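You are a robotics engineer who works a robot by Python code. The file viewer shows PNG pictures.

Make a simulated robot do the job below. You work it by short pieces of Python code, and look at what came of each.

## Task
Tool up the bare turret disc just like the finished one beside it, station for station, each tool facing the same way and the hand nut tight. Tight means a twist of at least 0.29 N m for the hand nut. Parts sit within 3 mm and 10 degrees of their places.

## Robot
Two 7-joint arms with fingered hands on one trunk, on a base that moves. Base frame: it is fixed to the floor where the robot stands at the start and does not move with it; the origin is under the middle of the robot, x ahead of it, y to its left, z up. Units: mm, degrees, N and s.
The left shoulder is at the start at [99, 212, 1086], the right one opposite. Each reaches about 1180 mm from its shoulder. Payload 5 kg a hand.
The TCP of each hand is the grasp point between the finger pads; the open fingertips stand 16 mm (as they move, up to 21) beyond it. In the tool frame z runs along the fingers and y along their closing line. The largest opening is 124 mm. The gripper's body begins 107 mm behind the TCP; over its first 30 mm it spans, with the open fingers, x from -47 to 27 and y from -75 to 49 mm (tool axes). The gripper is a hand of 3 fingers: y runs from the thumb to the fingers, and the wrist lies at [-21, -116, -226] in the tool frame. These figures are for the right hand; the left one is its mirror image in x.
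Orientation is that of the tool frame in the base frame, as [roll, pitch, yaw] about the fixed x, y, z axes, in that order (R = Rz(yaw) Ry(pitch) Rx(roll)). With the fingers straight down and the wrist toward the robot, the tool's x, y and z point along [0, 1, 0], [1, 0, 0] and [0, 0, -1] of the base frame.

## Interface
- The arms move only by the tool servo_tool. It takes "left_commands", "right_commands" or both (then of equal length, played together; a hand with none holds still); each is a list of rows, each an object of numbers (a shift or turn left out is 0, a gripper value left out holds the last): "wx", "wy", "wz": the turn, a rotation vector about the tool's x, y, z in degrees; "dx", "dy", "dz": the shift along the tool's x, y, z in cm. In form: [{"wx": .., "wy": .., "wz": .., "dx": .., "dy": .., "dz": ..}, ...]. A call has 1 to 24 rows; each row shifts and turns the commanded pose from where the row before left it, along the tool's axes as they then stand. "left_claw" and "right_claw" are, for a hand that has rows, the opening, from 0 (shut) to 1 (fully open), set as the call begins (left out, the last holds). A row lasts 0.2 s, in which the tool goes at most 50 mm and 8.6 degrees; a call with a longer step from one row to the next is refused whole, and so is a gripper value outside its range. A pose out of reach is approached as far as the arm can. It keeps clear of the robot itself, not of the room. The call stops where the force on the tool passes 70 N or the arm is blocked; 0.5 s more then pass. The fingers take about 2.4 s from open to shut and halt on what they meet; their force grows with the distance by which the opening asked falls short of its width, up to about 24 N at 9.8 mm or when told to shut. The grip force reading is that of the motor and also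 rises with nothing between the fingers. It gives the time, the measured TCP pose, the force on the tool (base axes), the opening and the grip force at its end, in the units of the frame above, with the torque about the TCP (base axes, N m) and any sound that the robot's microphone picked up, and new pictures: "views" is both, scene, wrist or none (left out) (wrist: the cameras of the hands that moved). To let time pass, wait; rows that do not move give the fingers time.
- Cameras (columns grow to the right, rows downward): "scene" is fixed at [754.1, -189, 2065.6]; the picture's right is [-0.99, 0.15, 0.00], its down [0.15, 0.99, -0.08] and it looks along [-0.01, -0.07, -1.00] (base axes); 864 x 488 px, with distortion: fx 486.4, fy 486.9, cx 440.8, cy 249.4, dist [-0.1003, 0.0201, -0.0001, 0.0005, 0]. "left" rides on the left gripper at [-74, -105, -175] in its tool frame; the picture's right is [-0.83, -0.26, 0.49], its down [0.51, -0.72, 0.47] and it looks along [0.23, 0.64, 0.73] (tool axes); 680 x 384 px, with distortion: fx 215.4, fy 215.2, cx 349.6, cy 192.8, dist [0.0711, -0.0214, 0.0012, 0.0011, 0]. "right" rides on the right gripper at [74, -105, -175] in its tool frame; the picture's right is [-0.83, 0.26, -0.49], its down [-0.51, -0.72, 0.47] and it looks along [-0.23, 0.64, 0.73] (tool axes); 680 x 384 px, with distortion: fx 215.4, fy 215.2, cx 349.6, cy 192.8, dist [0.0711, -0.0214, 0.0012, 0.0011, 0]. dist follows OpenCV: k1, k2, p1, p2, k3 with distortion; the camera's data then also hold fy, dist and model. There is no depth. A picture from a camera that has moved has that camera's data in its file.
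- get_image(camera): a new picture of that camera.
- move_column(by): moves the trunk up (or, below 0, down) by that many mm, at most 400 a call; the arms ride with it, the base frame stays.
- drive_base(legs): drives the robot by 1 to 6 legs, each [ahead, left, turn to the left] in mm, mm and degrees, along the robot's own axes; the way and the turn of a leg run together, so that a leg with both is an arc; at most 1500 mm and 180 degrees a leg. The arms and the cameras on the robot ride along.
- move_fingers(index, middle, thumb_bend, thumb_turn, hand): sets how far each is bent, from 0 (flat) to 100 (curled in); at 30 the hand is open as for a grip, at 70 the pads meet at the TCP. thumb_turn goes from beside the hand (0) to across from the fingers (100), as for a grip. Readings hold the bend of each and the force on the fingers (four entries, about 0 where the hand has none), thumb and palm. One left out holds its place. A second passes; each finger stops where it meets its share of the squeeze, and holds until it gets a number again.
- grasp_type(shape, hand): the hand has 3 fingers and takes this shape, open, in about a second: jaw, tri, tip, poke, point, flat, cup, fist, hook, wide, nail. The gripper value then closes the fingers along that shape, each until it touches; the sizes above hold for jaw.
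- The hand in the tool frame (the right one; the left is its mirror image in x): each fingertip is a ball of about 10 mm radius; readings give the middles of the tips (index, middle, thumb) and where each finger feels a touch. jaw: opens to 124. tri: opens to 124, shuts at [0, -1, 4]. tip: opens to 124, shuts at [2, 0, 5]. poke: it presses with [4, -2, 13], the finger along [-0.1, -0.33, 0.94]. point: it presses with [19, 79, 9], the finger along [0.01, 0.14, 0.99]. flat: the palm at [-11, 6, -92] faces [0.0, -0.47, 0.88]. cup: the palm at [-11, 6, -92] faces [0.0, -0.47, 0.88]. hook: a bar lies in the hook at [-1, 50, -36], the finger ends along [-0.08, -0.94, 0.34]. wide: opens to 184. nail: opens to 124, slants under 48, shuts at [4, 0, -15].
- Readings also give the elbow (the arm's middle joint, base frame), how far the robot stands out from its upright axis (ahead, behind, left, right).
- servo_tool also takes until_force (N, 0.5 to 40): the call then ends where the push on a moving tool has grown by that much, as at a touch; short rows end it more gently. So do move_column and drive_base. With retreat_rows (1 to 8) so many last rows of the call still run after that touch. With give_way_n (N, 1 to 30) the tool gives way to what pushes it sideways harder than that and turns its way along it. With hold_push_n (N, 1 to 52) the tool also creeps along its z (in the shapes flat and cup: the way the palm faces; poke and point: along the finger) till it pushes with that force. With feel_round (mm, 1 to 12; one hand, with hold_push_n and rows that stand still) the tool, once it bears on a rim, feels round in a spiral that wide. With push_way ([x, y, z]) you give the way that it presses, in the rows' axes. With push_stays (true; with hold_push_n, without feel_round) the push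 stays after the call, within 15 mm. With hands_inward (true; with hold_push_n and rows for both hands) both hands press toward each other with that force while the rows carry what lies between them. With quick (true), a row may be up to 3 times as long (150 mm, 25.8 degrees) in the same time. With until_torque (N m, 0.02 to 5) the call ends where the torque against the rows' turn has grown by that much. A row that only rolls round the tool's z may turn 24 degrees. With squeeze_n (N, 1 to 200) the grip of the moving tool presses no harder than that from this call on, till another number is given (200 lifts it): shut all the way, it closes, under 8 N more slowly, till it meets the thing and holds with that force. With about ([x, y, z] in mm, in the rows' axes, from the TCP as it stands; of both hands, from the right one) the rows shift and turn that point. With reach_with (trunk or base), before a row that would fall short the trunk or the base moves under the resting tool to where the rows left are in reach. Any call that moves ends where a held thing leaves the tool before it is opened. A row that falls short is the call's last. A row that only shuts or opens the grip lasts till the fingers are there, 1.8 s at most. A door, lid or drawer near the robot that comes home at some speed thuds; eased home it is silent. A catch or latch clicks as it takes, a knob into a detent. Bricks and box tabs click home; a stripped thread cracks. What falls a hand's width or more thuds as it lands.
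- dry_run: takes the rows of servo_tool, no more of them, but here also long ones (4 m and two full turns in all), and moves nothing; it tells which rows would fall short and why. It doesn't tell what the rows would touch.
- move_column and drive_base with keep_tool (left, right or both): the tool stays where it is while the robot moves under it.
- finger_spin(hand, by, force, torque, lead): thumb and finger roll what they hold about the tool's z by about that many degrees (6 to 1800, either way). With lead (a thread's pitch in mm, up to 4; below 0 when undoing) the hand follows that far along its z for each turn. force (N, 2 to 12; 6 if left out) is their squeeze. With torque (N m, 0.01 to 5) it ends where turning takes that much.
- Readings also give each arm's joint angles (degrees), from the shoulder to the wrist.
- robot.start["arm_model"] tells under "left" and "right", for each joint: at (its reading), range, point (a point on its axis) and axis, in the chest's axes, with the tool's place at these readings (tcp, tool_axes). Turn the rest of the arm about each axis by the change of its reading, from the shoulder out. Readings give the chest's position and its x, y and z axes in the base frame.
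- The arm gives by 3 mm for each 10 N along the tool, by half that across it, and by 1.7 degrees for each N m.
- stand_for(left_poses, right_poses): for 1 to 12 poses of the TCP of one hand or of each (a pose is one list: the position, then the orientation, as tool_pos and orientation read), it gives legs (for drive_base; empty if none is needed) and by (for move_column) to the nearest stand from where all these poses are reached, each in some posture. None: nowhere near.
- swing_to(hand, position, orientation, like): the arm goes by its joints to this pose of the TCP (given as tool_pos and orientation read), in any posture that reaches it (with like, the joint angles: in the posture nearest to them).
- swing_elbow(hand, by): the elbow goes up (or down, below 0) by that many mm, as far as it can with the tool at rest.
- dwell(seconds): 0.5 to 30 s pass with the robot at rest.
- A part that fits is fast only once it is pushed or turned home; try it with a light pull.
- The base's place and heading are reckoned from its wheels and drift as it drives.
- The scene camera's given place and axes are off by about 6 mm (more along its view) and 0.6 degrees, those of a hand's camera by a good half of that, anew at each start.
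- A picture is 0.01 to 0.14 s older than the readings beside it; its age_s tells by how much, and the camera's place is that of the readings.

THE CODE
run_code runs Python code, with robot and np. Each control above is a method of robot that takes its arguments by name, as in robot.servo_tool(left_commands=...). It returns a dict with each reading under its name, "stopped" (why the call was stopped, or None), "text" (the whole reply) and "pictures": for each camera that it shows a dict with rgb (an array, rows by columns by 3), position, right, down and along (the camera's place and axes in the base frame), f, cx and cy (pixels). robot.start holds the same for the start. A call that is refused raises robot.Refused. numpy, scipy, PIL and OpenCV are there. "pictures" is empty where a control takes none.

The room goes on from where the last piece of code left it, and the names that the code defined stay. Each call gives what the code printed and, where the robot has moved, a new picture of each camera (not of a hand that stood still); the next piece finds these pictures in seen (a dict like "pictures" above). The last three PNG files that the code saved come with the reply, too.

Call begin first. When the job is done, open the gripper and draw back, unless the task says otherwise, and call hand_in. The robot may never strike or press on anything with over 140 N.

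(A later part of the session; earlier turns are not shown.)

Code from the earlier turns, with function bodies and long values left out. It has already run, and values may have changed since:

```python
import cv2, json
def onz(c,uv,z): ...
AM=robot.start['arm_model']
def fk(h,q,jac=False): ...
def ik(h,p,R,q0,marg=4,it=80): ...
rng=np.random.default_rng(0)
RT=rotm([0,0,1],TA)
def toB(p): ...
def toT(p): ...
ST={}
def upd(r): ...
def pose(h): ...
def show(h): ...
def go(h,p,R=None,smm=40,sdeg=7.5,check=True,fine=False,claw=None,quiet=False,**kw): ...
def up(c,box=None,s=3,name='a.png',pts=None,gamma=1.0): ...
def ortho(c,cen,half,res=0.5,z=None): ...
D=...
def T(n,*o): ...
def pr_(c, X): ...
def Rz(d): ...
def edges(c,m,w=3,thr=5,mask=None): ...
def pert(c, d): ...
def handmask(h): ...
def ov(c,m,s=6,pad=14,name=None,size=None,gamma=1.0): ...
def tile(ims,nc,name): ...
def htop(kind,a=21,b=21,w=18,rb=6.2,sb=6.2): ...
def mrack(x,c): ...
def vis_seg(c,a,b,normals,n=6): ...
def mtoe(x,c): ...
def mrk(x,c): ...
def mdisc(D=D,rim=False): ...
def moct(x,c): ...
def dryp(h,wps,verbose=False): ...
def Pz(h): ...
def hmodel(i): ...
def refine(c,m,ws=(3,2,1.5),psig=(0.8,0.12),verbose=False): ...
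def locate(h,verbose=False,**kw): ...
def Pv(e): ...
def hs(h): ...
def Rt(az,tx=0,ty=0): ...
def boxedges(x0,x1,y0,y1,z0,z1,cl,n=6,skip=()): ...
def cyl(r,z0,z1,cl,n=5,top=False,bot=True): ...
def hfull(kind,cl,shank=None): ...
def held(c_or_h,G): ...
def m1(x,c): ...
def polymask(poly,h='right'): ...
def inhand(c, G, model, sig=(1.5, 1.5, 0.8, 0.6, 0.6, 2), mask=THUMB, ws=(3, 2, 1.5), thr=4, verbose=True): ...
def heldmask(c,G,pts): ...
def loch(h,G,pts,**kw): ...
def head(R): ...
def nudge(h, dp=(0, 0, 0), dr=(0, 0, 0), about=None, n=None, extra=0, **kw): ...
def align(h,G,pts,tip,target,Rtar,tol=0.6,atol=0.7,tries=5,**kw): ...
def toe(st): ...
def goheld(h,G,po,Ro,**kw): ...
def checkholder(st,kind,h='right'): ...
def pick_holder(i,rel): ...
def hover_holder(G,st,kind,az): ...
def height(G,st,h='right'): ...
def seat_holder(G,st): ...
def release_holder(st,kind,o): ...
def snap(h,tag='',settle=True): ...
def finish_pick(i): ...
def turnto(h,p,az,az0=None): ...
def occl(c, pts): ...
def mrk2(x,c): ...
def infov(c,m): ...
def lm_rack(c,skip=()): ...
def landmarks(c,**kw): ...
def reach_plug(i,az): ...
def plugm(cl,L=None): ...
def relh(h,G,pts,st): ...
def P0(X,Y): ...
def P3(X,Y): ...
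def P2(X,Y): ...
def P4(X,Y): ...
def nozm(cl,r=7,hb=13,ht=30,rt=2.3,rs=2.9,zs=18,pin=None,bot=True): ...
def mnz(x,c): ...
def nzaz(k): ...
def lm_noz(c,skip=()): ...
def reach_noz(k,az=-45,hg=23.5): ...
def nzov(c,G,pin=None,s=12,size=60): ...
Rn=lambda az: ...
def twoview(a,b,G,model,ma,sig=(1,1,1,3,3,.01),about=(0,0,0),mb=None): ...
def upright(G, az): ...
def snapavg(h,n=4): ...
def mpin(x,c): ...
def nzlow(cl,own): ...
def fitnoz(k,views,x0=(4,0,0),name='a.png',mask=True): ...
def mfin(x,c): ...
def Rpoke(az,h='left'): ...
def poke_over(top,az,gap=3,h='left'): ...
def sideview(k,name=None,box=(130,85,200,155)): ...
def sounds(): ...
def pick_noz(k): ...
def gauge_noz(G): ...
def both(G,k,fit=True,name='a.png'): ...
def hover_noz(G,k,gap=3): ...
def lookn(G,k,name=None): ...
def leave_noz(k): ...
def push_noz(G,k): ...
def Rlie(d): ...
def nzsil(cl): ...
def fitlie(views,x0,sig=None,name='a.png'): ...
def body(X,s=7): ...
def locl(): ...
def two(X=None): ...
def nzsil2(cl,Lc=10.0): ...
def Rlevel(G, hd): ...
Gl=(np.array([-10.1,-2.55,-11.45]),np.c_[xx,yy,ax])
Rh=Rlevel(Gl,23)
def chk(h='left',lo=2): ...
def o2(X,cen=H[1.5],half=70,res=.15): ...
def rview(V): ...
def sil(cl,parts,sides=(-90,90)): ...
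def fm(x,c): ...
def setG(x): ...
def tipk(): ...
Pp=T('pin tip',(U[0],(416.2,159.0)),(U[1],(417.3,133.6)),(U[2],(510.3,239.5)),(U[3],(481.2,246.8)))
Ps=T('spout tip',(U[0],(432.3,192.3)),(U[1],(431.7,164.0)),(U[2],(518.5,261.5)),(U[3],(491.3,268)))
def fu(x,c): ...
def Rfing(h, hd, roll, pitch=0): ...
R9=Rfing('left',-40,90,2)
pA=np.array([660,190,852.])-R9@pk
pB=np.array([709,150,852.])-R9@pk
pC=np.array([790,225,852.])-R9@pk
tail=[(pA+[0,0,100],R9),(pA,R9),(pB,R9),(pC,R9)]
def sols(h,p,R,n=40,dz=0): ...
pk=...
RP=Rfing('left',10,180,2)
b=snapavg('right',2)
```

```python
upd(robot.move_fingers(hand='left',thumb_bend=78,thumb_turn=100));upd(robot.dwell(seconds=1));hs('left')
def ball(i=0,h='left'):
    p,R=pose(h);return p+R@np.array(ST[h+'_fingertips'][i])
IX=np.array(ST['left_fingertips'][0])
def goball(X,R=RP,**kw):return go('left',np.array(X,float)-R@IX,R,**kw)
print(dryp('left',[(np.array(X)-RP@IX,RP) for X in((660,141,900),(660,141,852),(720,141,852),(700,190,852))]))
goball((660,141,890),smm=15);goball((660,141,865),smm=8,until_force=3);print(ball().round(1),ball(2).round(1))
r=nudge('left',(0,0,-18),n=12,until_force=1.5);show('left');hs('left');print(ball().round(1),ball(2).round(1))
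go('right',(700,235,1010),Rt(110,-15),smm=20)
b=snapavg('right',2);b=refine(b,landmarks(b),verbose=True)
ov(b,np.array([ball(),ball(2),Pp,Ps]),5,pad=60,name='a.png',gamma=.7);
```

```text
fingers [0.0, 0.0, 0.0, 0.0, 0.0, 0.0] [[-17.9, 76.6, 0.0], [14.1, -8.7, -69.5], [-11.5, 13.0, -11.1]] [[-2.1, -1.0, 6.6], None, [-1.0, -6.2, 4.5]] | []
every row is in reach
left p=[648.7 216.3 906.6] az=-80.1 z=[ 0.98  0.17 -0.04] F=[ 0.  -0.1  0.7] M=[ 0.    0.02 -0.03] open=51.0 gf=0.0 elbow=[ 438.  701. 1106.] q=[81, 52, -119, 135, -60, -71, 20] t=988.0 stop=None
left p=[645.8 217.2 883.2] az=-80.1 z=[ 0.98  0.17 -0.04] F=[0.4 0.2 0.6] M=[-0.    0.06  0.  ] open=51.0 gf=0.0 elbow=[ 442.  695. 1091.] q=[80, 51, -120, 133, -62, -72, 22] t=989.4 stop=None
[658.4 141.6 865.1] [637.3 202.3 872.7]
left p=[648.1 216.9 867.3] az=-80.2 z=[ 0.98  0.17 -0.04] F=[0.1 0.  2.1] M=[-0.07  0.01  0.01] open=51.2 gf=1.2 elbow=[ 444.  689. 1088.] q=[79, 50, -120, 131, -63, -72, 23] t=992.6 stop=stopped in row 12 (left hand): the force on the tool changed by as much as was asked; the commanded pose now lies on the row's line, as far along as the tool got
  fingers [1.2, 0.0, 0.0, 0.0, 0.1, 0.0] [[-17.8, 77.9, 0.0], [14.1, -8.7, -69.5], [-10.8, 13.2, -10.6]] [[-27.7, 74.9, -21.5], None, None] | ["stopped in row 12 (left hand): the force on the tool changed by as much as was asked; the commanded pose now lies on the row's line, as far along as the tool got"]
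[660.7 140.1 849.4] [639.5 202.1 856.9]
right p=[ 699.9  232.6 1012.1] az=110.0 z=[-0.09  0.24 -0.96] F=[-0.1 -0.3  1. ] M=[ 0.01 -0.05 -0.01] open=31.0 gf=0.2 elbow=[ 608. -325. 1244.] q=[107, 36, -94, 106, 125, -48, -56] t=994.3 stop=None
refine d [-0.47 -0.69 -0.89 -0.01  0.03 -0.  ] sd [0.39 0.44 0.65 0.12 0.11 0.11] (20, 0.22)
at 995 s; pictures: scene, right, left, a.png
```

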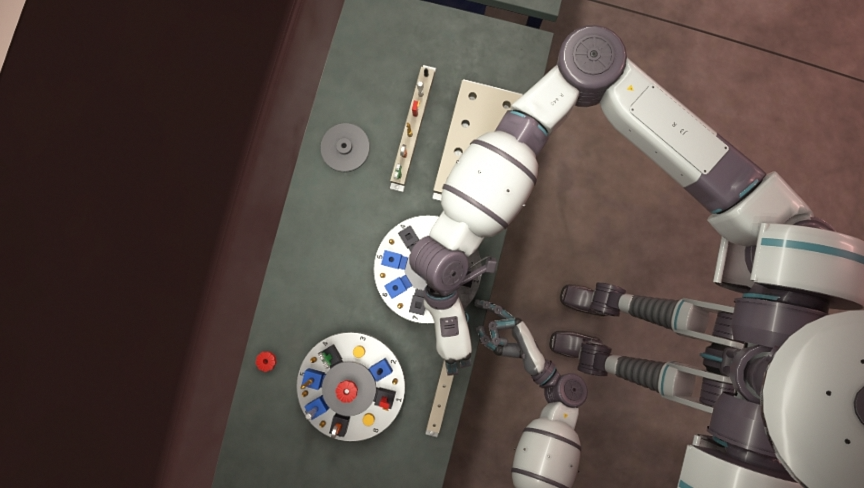

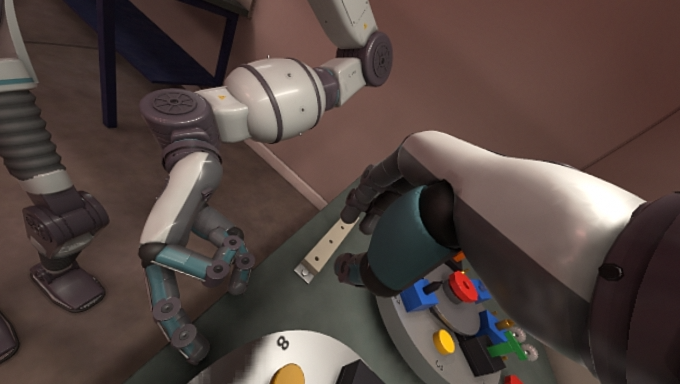

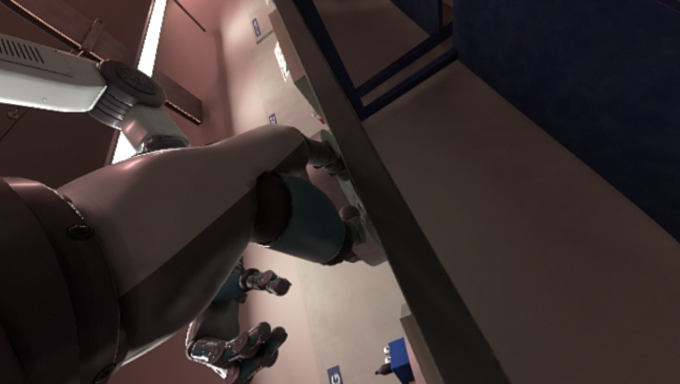

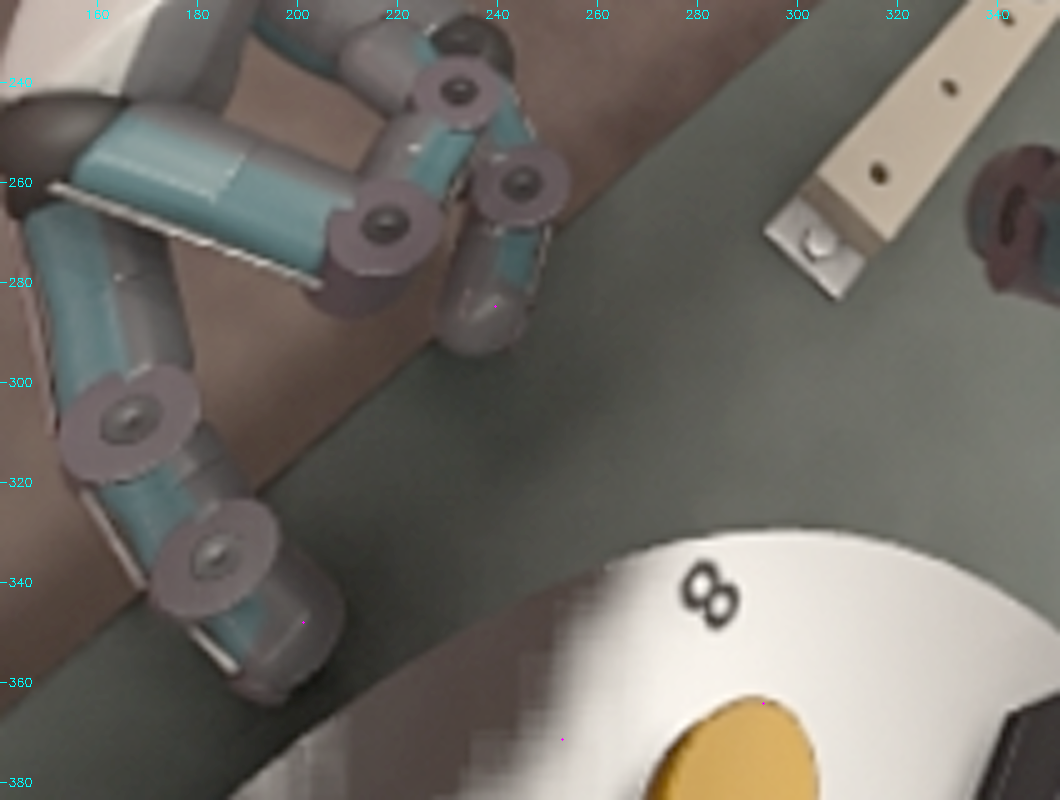

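```python
def ballto(X,step=2.5,uf=2.5):
    d=np.array(X,float)-ball();r=nudge('left',d,n=int(min(24,max(2,np.linalg.norm(d)/step))),until_force=uf)
    print(ball().round(1),'F',toT(ST['left_wrist_force']).round(1),ST['left_finger forces'],ST['left_touch'][0],(r['stopped'] or '')[:30],[s for s in sounds() if 'heard' in s]);return r
ballto((662,140,852.6),uf=5)
for u in(680,700,712,723):
    r=ballto((u,140,852.6),2)
    if r['stopped']:break
b=snapavg('right',2)
ov(b,np.array([ball(),ball(2),Pp,Ps]),5,pad=60,name='a.png',gamma=.7);
```

```text
[661.4 139.7 851.1] F [-0.4  0.   0. ] [0.0, 0.0, 0.1, 0.0, 0.0, 0.1] [-27.6, 73.8, -21.2]  []
[679.6 140.6 852. ] F [-0.1 -0.8  0.4] [0.0, 0.0, 0.0, 0.1, 0.0, 0.0] [-27.6, 73.8, -21.2]  []
[700.4 139.1 853.7] F [ 0.4 -0.4  0.2] [0.1, 0.0, 0.1, 0.1, 0.1, 0.0] [-27.6, 73.8, -21.2]  []
[710.7 141.1 853.6] F [-0.3  0.4 -0.7] [0.0, 0.0, 0.0, 0.0, 0.0, 0.0] [-27.6, 73.8, -21.2]  []
[719.6 140.6 851.7] F [-0.5 -0.1  0.4] [0.4, 0.0, 0.1, 0.0, 0.1, 0.0] [-19.2, 81.5, 7.9] stopped in row 6 (left hand):  []
at 1004 s; pictures: scene, left, a.png
```

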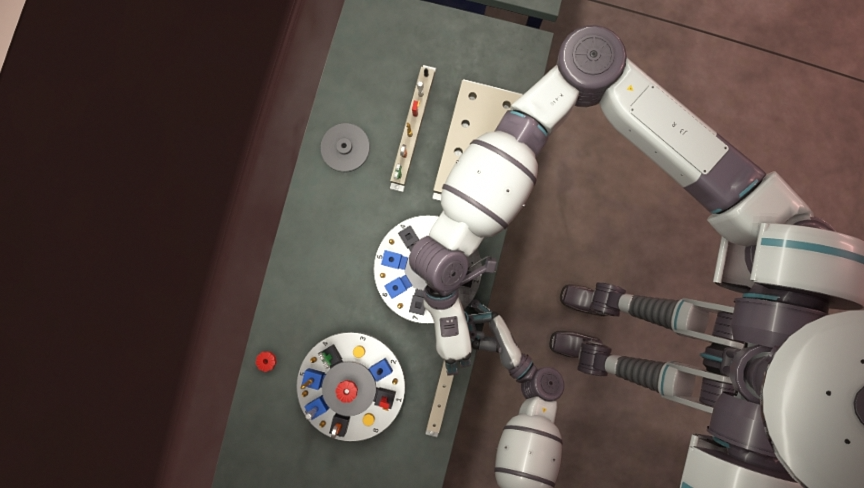

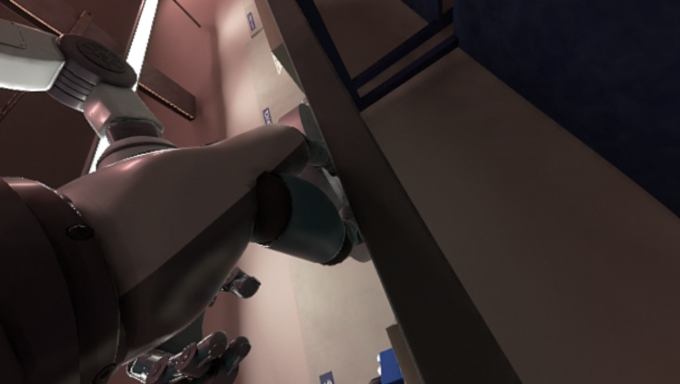

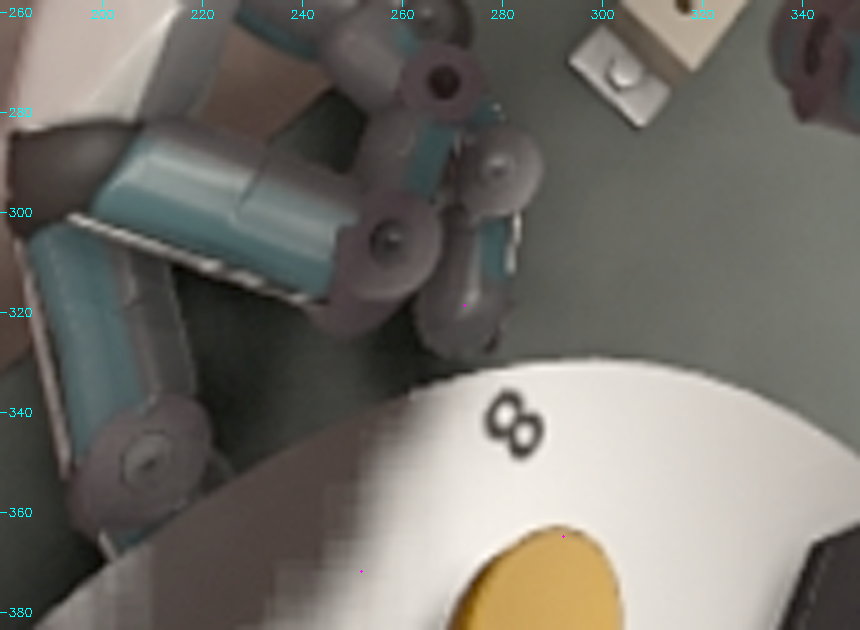

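```python
ballto((718,143,852.6),1.5,uf=4)
ims=[]
for X in((717.5,156,852.6),(716,168,852.6),(713,180,852.6)):
    r=ballto(X,1.0,uf=3)
    b=snap('right');ims.append(up(b,(190,250,340,384),4,None,gamma=.6))
    if r['stopped']:break
tile(ims,3,'a.png')
```

```text
[719.5 142.8 853.9] F [-0.4  0.2  0.2] [0.0, 0.0, 0.0, 0.0, 0.1, 0.0] [-19.2, 80.8, 7.4]  []
[717.  155.4 850.5] F [ 0.2 -0.4  0.6] [0.1, 0.0, 0.1, 0.0, 0.1, 0.1] [-19.2, 80.8, 7.4]  []
[716.2 169.1 854.7] F [ 0.1 -0.1  0.2] [0.0, 0.0, 0.0, 0.1, 0.0, 0.0] [-19.2, 80.8, 7.4]  []
[711.8 178.4 852.6] F [-0.1  0.2 -0.8] [0.1, 0.0, 0.0, 0.0, 0.0, 0.1] [-19.2, 80.8, 7.4]  []
at 1014 s; pictures: scene, left, a.png
```

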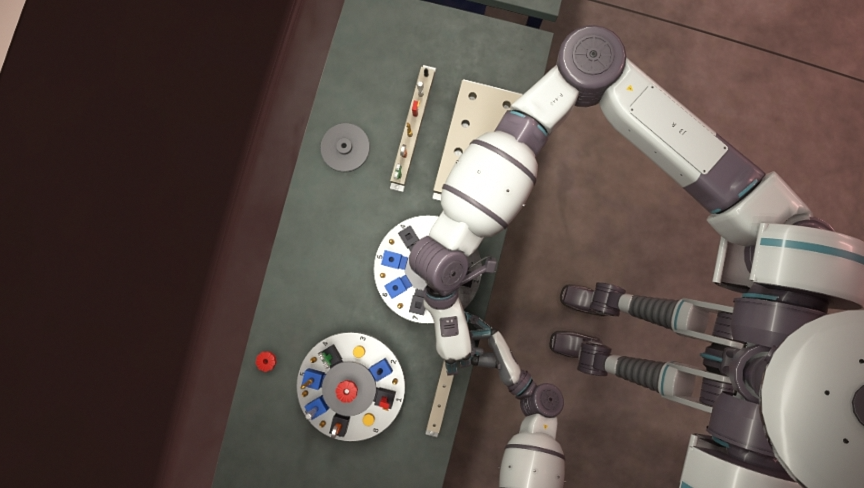

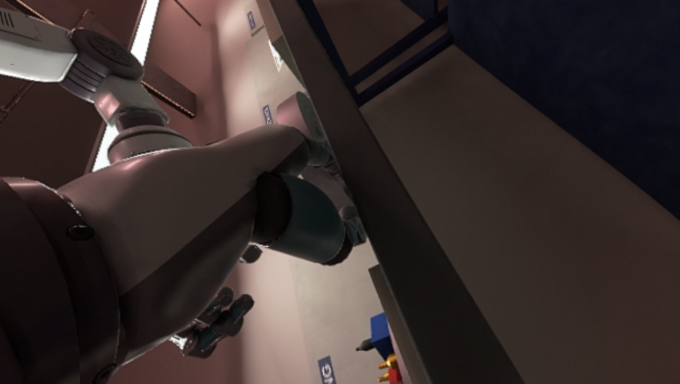

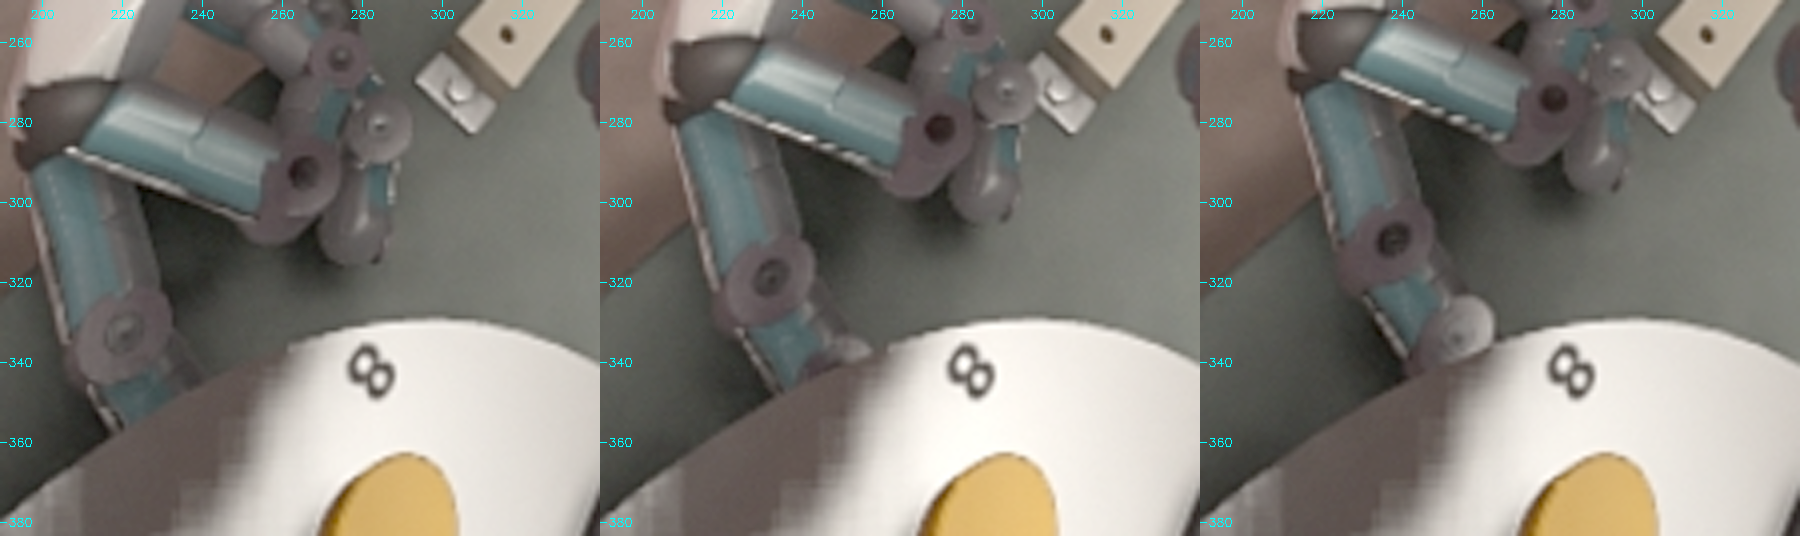

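```python
go('right',(720,200,1060),Rt(110,-15),smm=25,quiet=True)
go('right',(900,-60,1060),Rt(110,-15),smm=30)
def scn(box=(400,280,520,380),s=10,pts=None,name='a.png',n=3):
    c=snap('scene');acc=c['rgb'].astype(float)
    for i in range(n-1):acc+=robot.get_image(camera='scene')['pictures']['scene']['rgb']
    c['rgb']=np.clip(acc/n+.5,0,255).astype(np.uint8)
    up(c,box,s,name,None if pts is None else pr_(c,np.array(pts)),.8);return c
s=scn(pts=[ball(),Pp,Ps])
```

```text
right p=[ 901.1  -60.7 1059.5] az=109.9 z=[-0.09  0.24 -0.96] F=[ 0.1 -0.3 -1.3] M=[-0.01 -0.01  0.02] open=31.0 gf=0.1 elbow=[ 565. -383. 1254.] q=[108, 44, -86, 70, 138, -84, -86] t=1018.0 stop=None
at 1018 s; pictures: scene, right, a.png
```

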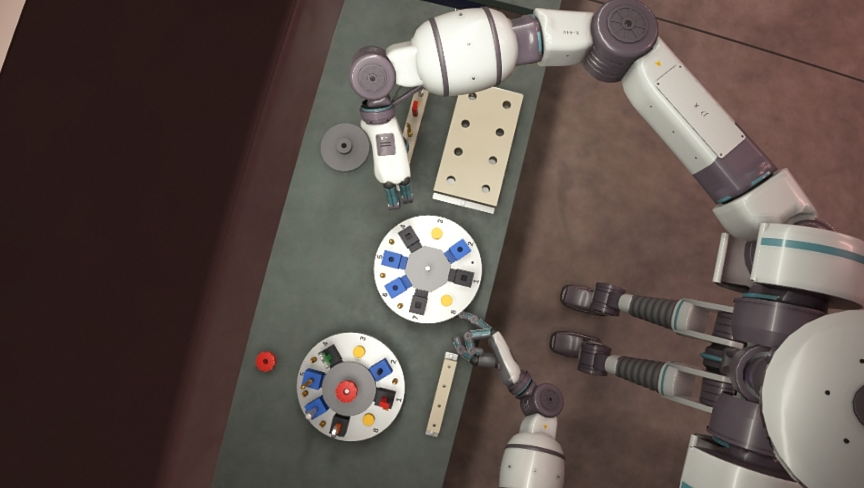

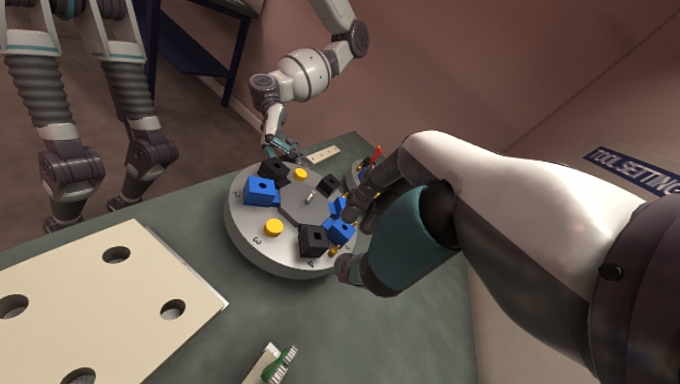

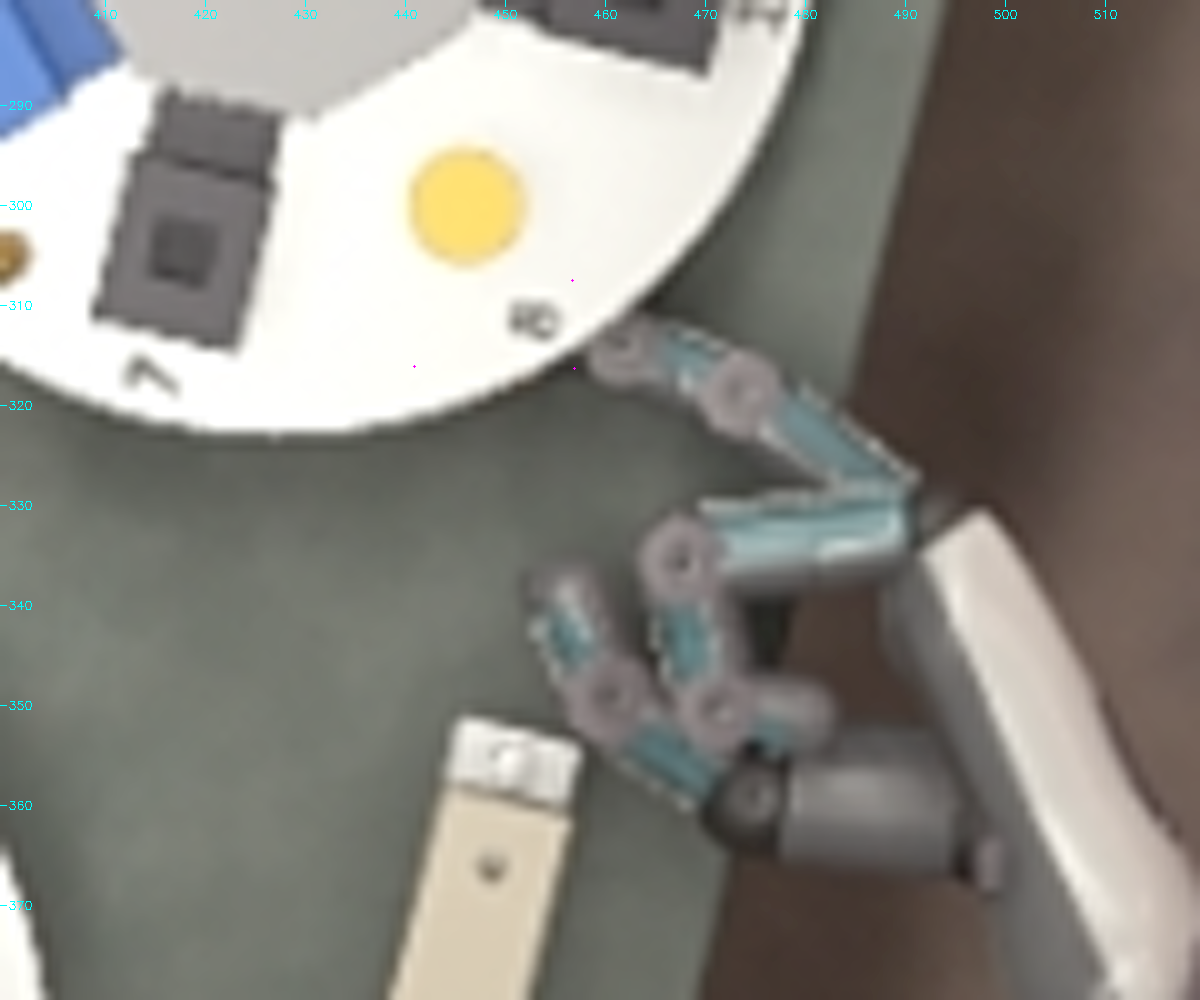

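```python
ballto((660,178,853.5),4,uf=4)
def lowviews():
    V=[]
    goball((660,165,905),smm=15,quiet=True)
    for X,hd in (((675,170,950),10),((700,215,945),-8)):
        R=Rfing('left',hd,180,2);goball(X,R,smm=15,sdeg=5,quiet=True,until_force=5);V.append(snapavg('left',3));print(V[-1]['position'],ST['stopped'])
    ims=[]
    for c in V:
        uv=pr_(c,np.array([[735,175,847.]]))[0]
        ims.append(up(c,(uv[0]-45,uv[1]-55,uv[0]+40,uv[1]+55),9,None,pr_(c,np.array([Pp,Ps])),gamma=.45))
    tile(ims,2,'a.png');return V
V=lowviews()
```

```text
[659.1 178.8 854.9] F [-0.7 -0.1 -0.9] [0.0, 0.0, 0.1, 0.1, 0.0, 0.0] [-19.2, 80.8, 7.4]  []
[472.65 313.05 905.1 ] None
[550.12 413.59 900.61] None
at 1029 s; pictures: scene, left, a.png
```

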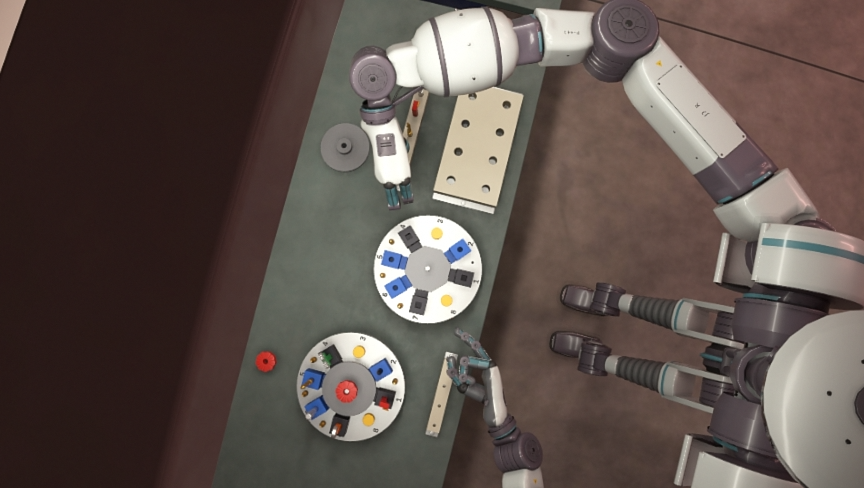

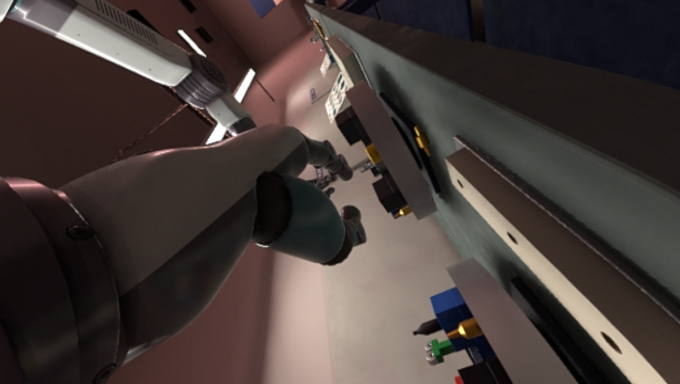

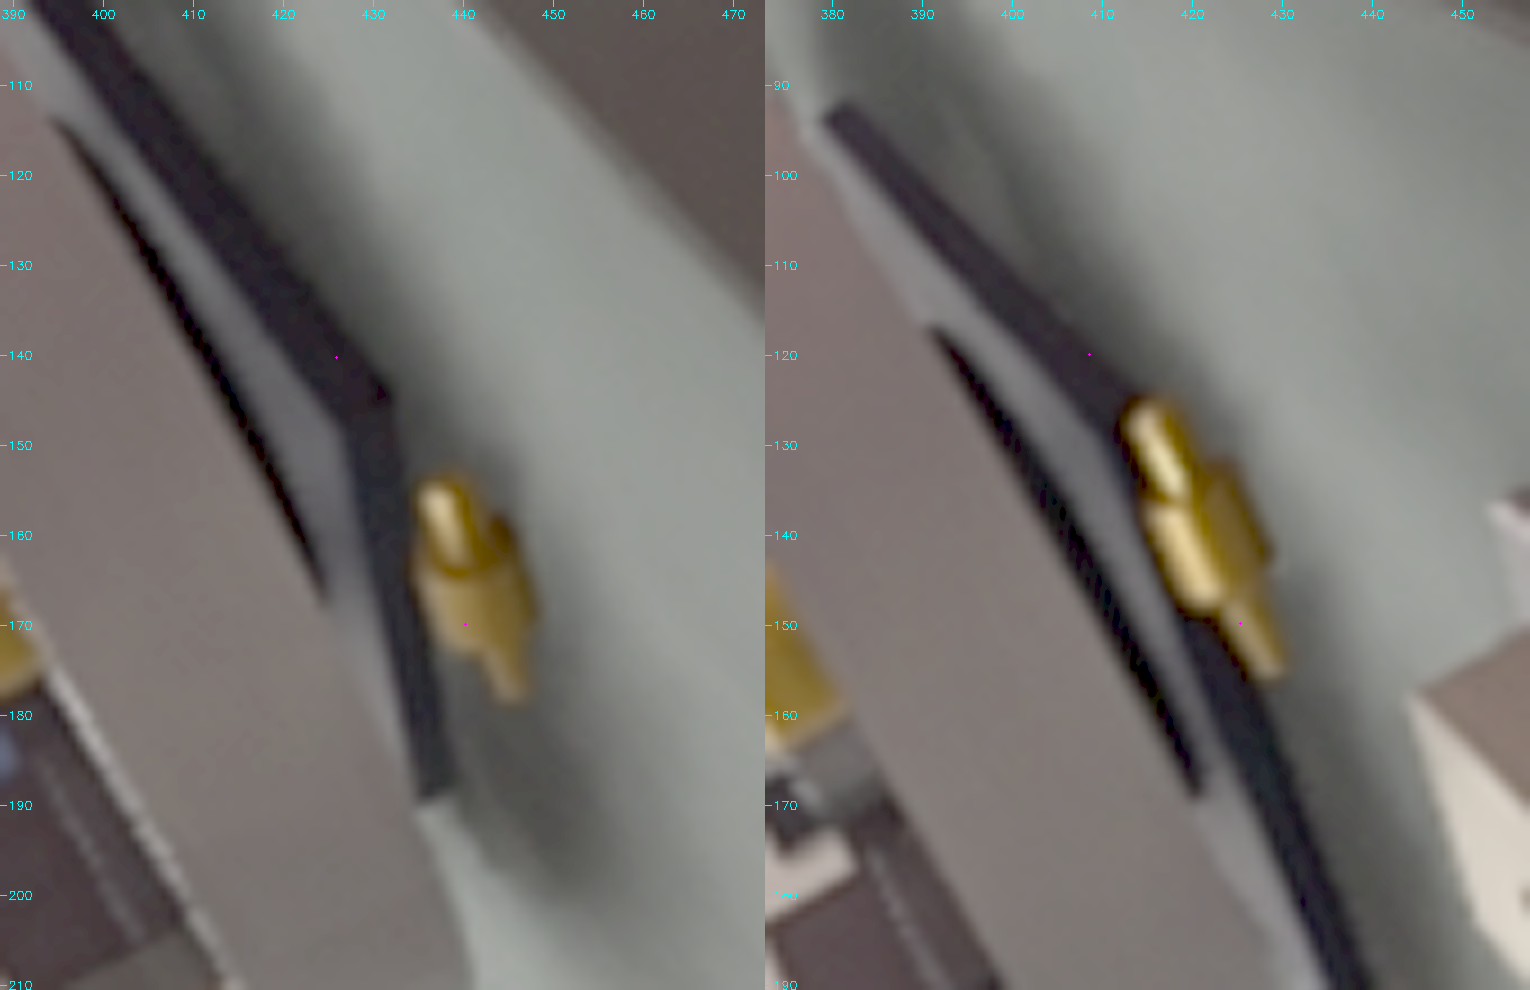

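```python
Pp=T('pin tip',(V[0],(437.6,153.7)),(V[1],(414.4,125.0)))
Ps=T('spout tip',(V[0],(445.7,178.3)),(V[1],(429.0,155.8)))
Pb=T('body bottom',(V[0],(440.2,161.5)),(V[1],(419.2,134.2)))
for c,uv in ((V[0],(437.6,153.7)),(V[1],(414.4,125.0)),(V[0],(445.7,178.3)),(V[1],(429.0,155.8))):print(onz(c,uv,847).round(1))
print('corner',onz(V[0],(427,148.3),850).round(1),onz(V[0],(432.2,144.7),840.7).round(1))
print(np.linalg.norm(Ps-Pp),np.degrees(np.arctan2(*(Ps-Pp)[1::-1])))
for P in(Pp,Pb,Ps):print('r',np.hypot(*(P[:2]-D[:2])).round(1))
```

```text
pin tip [708.2 187.4 848.8] 0.5
spout tip [750.1 201.8 848.6] 0.3
body bottom [720.3 191.8 848.5] 0.3
[713.2 184.8 847. ]
[715.7 176.9 847. ]
[755.9 199.5 847. ]
[757.9 193.5 847. ]
corner [725.8 163.9 850. ] [733.5 158.5 840.7]
44.219501165731224 18.958308251891605
r 136.7
r 132.0
r 124.7
at 1029 s; pictures: none, as the robot has not moved
```

```python
RP2=Rfing('left',10,174,2)
goball((665,175,945),RP2,smm=15,sdeg=5,quiet=True)
goball((668,173,880),RP2,smm=12,quiet=True,until_force=3);print(ST['stopped'])
ballto((672,173,862),2);ballto((680,173,853.3),1.5);print(ball(2))
for X in((700,172.5,853.2),(716,172.5,853.2),(731,172.5,853.2),(732,186,853.2),(734,200,853.2),(737,212,853.2)):
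    r=ballto(X,1.5,uf=3)
    if r['stopped']:break
s=scn()
```

```text
None
[670.1 172.3 864.1] F [-0.6  0.5 -1.1] [0.0, 0.0, 0.0, 0.1, 0.1, 0.0] [-19.2, 80.8, 7.4]  []
[679.3 174.1 850.5] F [-0.6  0.1  0. ] [0.0, 0.0, 0.1, 0.0, 0.1, 0.0] [-19.2, 80.8, 7.4]  []
[658.01 233.6  864.84]
[700.  172.9 854.2] F [0.2 0.2 0.1] [0.0, 0.0, 0.1, 0.0, 0.1, 0.0] [-19.2, 80.8, 7.4]  []
[715.6 172.1 854.2] F [-0.   0.9  0.1] [0.0, 0.0, 0.1, 0.1, 0.0, 0.0] [-19.2, 80.8, 7.4]  []
[729.8 173.5 852.6] F [-1.1  1.3  0.4] [1.9, 0.0, 0.0, 0.0, 0.0, 0.0] [-20.9, 84.8, -3.0]  []
[732.3 183.6 852.8] F [-0.  -0.4 -0.1] [0.1, 0.1, 0.1, 0.0, 0.0, 0.0] [-20.9, 84.8, -3.0]  []
[736.7 200.5 853.6] F [0.6 0.8 0. ] [0.0, 0.1, 0.1, 0.0, 0.1, 0.1] [-20.9, 84.8, -3.0]  []
[734.3 212.  853.3] F [-0.2  0.4  0. ] [0.0, 0.1, 0.0, 0.1, 0.3, 0.0] [-20.9, 84.8, -3.0]  []
at 1052 s; pictures: scene, left, a.png
```

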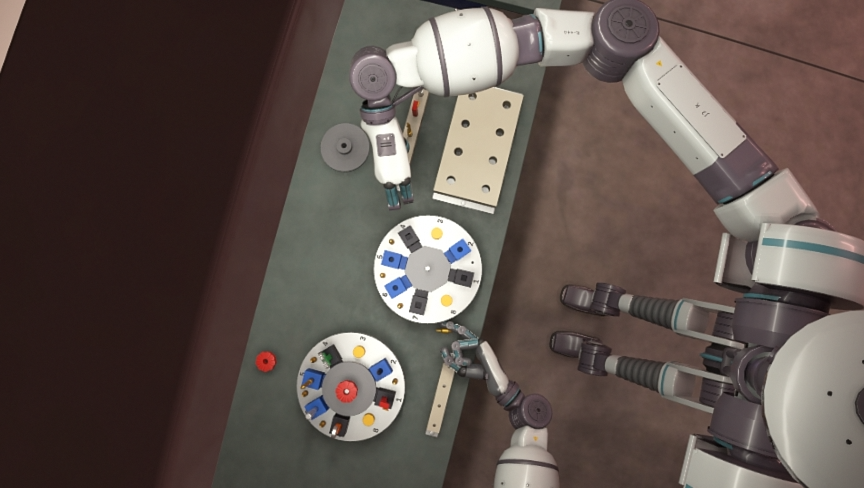

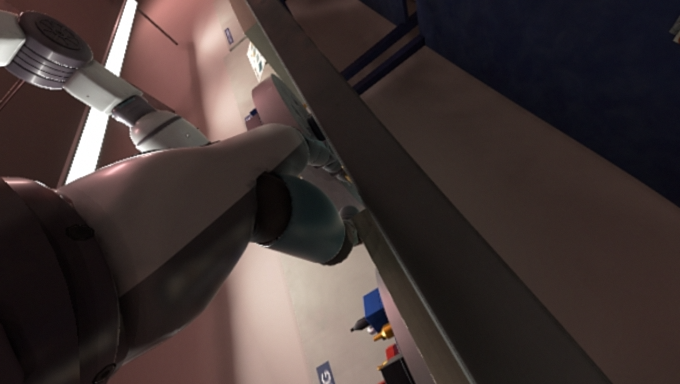

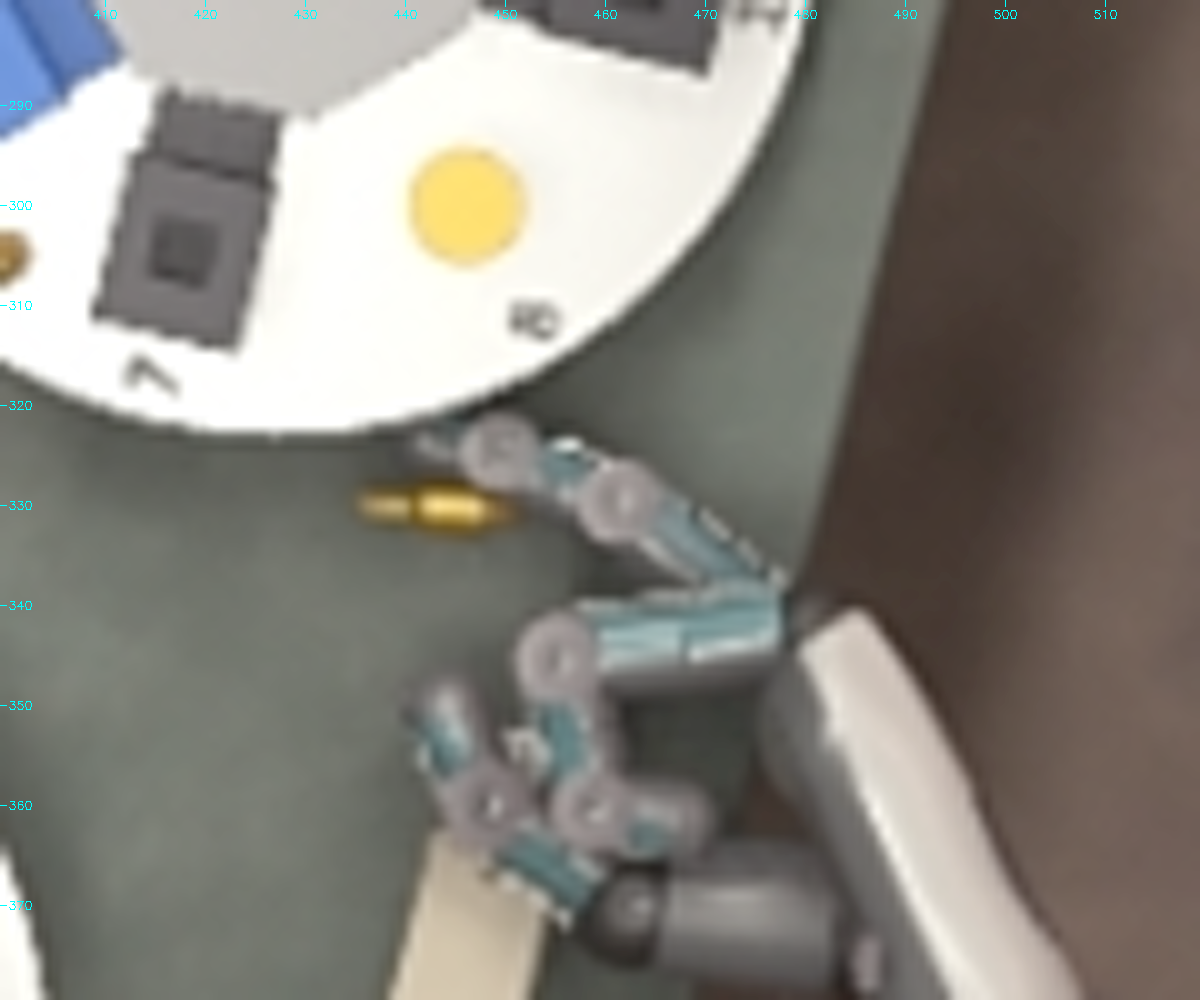

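```python
ballto((728,210,860),2,uf=4);ballto((708,212,866),3,uf=4)
ballto((700,215,900),5,uf=4)
RP3=Rfing('left',10,165,40)
print(dryp('left',[(np.array(X)-RP3@IX,RP3) for X in((705,215,900),(728,213,852),(750,290,852))]))
goball((705,222,915),RP3,smm=12,sdeg=5,until_force=4);print(ball(),ball(2))
a=snapavg('left',2);a=refine(a,lm_noz(a),verbose=True)
ov(a,np.array([[732,229,847.]]),8,pad=50,name='a.png',gamma=.6);
```

```text
[729.2 211.  859.7] F [-1.  -0.4  0. ] [0.0, 0.0, 0.1, 0.1, 0.0, 0.1] [-20.9, 84.8, -3.0]  []
[707.4 211.  866.2] F [-0.8 -0.3 -0.3] [0.0, 0.0, 0.0, 0.1, 0.0, 0.0] [-20.9, 84.8, -3.0]  []
[700.3 217.2 898.6] F [-0.2 -0.2  0.3] [0.1, 0.1, 0.0, 0.0, 0.1, 0.1] [-20.9, 84.8, -3.0]  []
every row is in reach
left p=[716.4 292.9 944.1] az=-90.1 z=[ 0.76  0.13 -0.64] F=[0.3 0.1 0.9] M=[ 0.01 -0.01  0.  ] open=50.5 gf=0.1 elbow=[ 422.  759. 1302.] q=[122, 63, -126, 137, 20, -35, -2] t=1058.7 stop=None
[704.7  220.19 915.25] [701.37 279.97 941.75]
refine d [-1.7   0.75 -0.24 -0.05  0.02 -0.08] sd [0.32 0.2  0.32 0.07 0.11 0.06] (151, 0.2)
at 1059 s; pictures: scene, left, a.png
```

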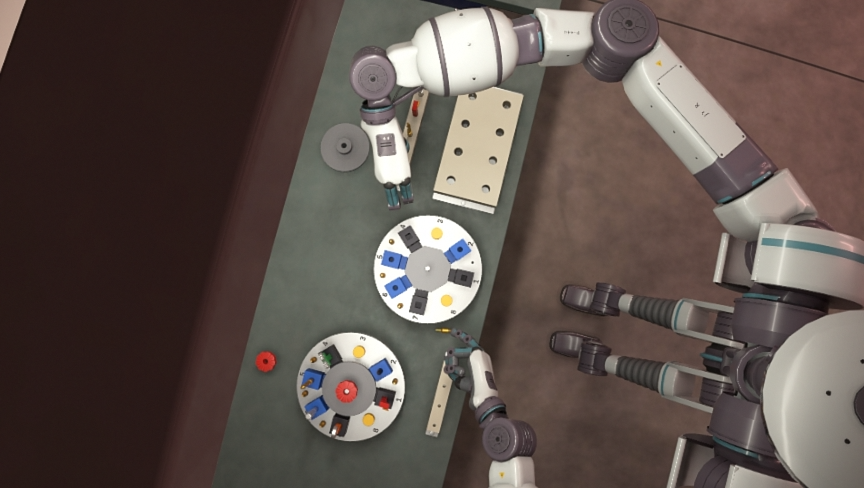

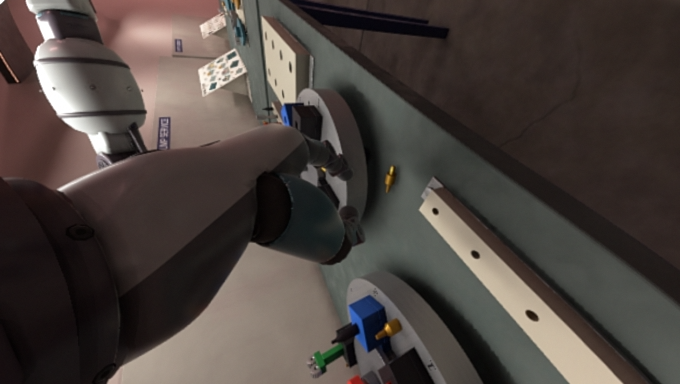

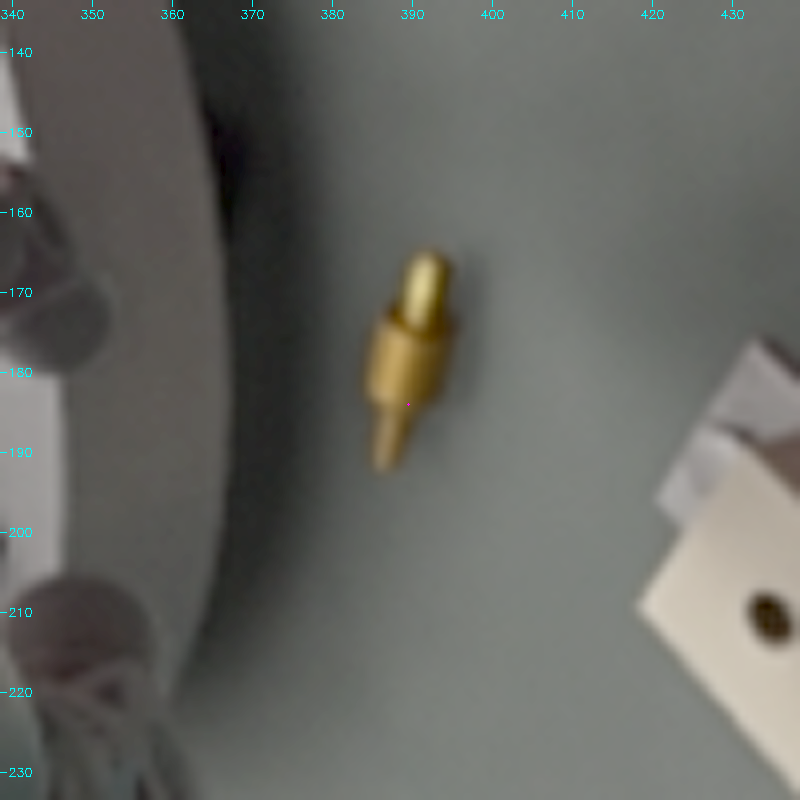

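```python
def goldpose(c,near,rad=32):
    im=ortho(c,(near[0],near[1],847),rad,res=.25).astype(float)
    m=((im[...,0]-im[...,2])>0.42*im[...,0])&(im[...,0]>35)
    n,lab,st,ce=cv2.connectedComponentsWithStats(m.astype(np.uint8));k=1+np.argmax(st[1:,4])
    ii,jj=np.nonzero(lab==k);P=np.c_[near[0]+rad-ii*.25,near[1]+rad-jj*.25]
    mu=P.mean(0);w,v=np.linalg.eigh(np.cov(P.T));d=v[:,1]*np.sign(v[0,1]+v[1,1]);s=(P-mu)@d
    vis=im.copy();vis[lab==k]=vis[lab==k]*.6+[100,0,100]
    return mu,np.degrees(np.arctan2(d[1],d[0])),(s.min(),s.max()),vis.astype(np.uint8)
mu,psi,ext,vis=goldpose(a,(732,229));print(mu,psi,ext)
print(onz(a,(392.3,165),847),onz(a,(386.3,192.3),847))
off=a['d'][:3].copy();print(off)
B=np.r_[mu-21*np.array([np.cos(np.radians(psi+90)),np.sin(np.radians(psi+90))])-[1,0],852.5]-off
print(B)
ballto(B+[-22,0,40],5,uf=3);ballto(B+[-18,0,16],3,uf=3);r=ballto(B,2,uf=3)
ims=[vis]
for i in range(3):
    if r['stopped']:break
    dirn=np.array([np.cos(np.radians(80)),np.sin(np.radians(80))])
    r=ballto(np.r_[ball()[:2]+dirn*14,852.5],1.5,uf=3)
    a=snap('left');a=refine(a,lm_noz(a));mu,psi,ext,vis=goldpose(a,ball()[:2]+[0,16]);ims.append(vis)
    print('   nozzle',mu.round(1),round(psi),np.round(ext,1),'rel ball',(mu-ball()[:2]-a['d'][:2]).round(1))
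tile(ims,4,'a.png')
```

```text
[726.63 224.05] 9.1094718289442 (np.float64(-22.682511896870896), np.float64(21.56351604803963))
[705.32 220.15 847.  ] [747.88 229.71 847.  ]
[-1.7   0.75 -0.24]
[730.66 202.56 852.74]
[708.8 201.3 891.5] F [-0.5  0.1 -0.7] [0.0, 0.1, 0.1, 0.0, 0.1, 0.0] [-20.9, 84.8, -3.0]  []
[711.2 202.9 868.8] F [-0.5 -0.2 -0.1] [0.0, 0.1, 0.1, 0.1, 0.0, 0.0] [-20.9, 84.8, -3.0]  []
[730.8 203.3 852.9] F [ 0.3 -0.5  0.6] [0.0, 0.0, 0.0, 0.0, 0.0, 0.0] [-20.9, 84.8, -3.0]  []
[733.2 218.1 851.6] F [1.  0.5 0.4] [0.1, 0.0, 0.1, 0.0, 0.1, 0.0] [-20.9, 84.8, -3.0]  []
   nozzle [728.1 226.5] 14 [-24.1  21.1] rel ball [-4.   6.9]
[735.8 230.3 853.4] F [ 0.2 -0.1  1.2] [0.1, 0.1, 0.0, 0.0, 0.1, 0.0] [-20.9, 84.8, -3.0]  []
   nozzle [724.4 238.4] 14 [-21.5  21. ] rel ball [-10.    7.2]
[737.7 244.3 853.2] F [ 0.9 -0.4 -0.9] [0.0, 0.0, 0.0, 0.0, 0.0, 0.0] [-20.9, 84.8, -3.0]  []
   nozzle [722.  246.9] 15 [-18.4  20.1] rel ball [-14.7   0.9]
at 1074 s; pictures: scene, left, a.png
```

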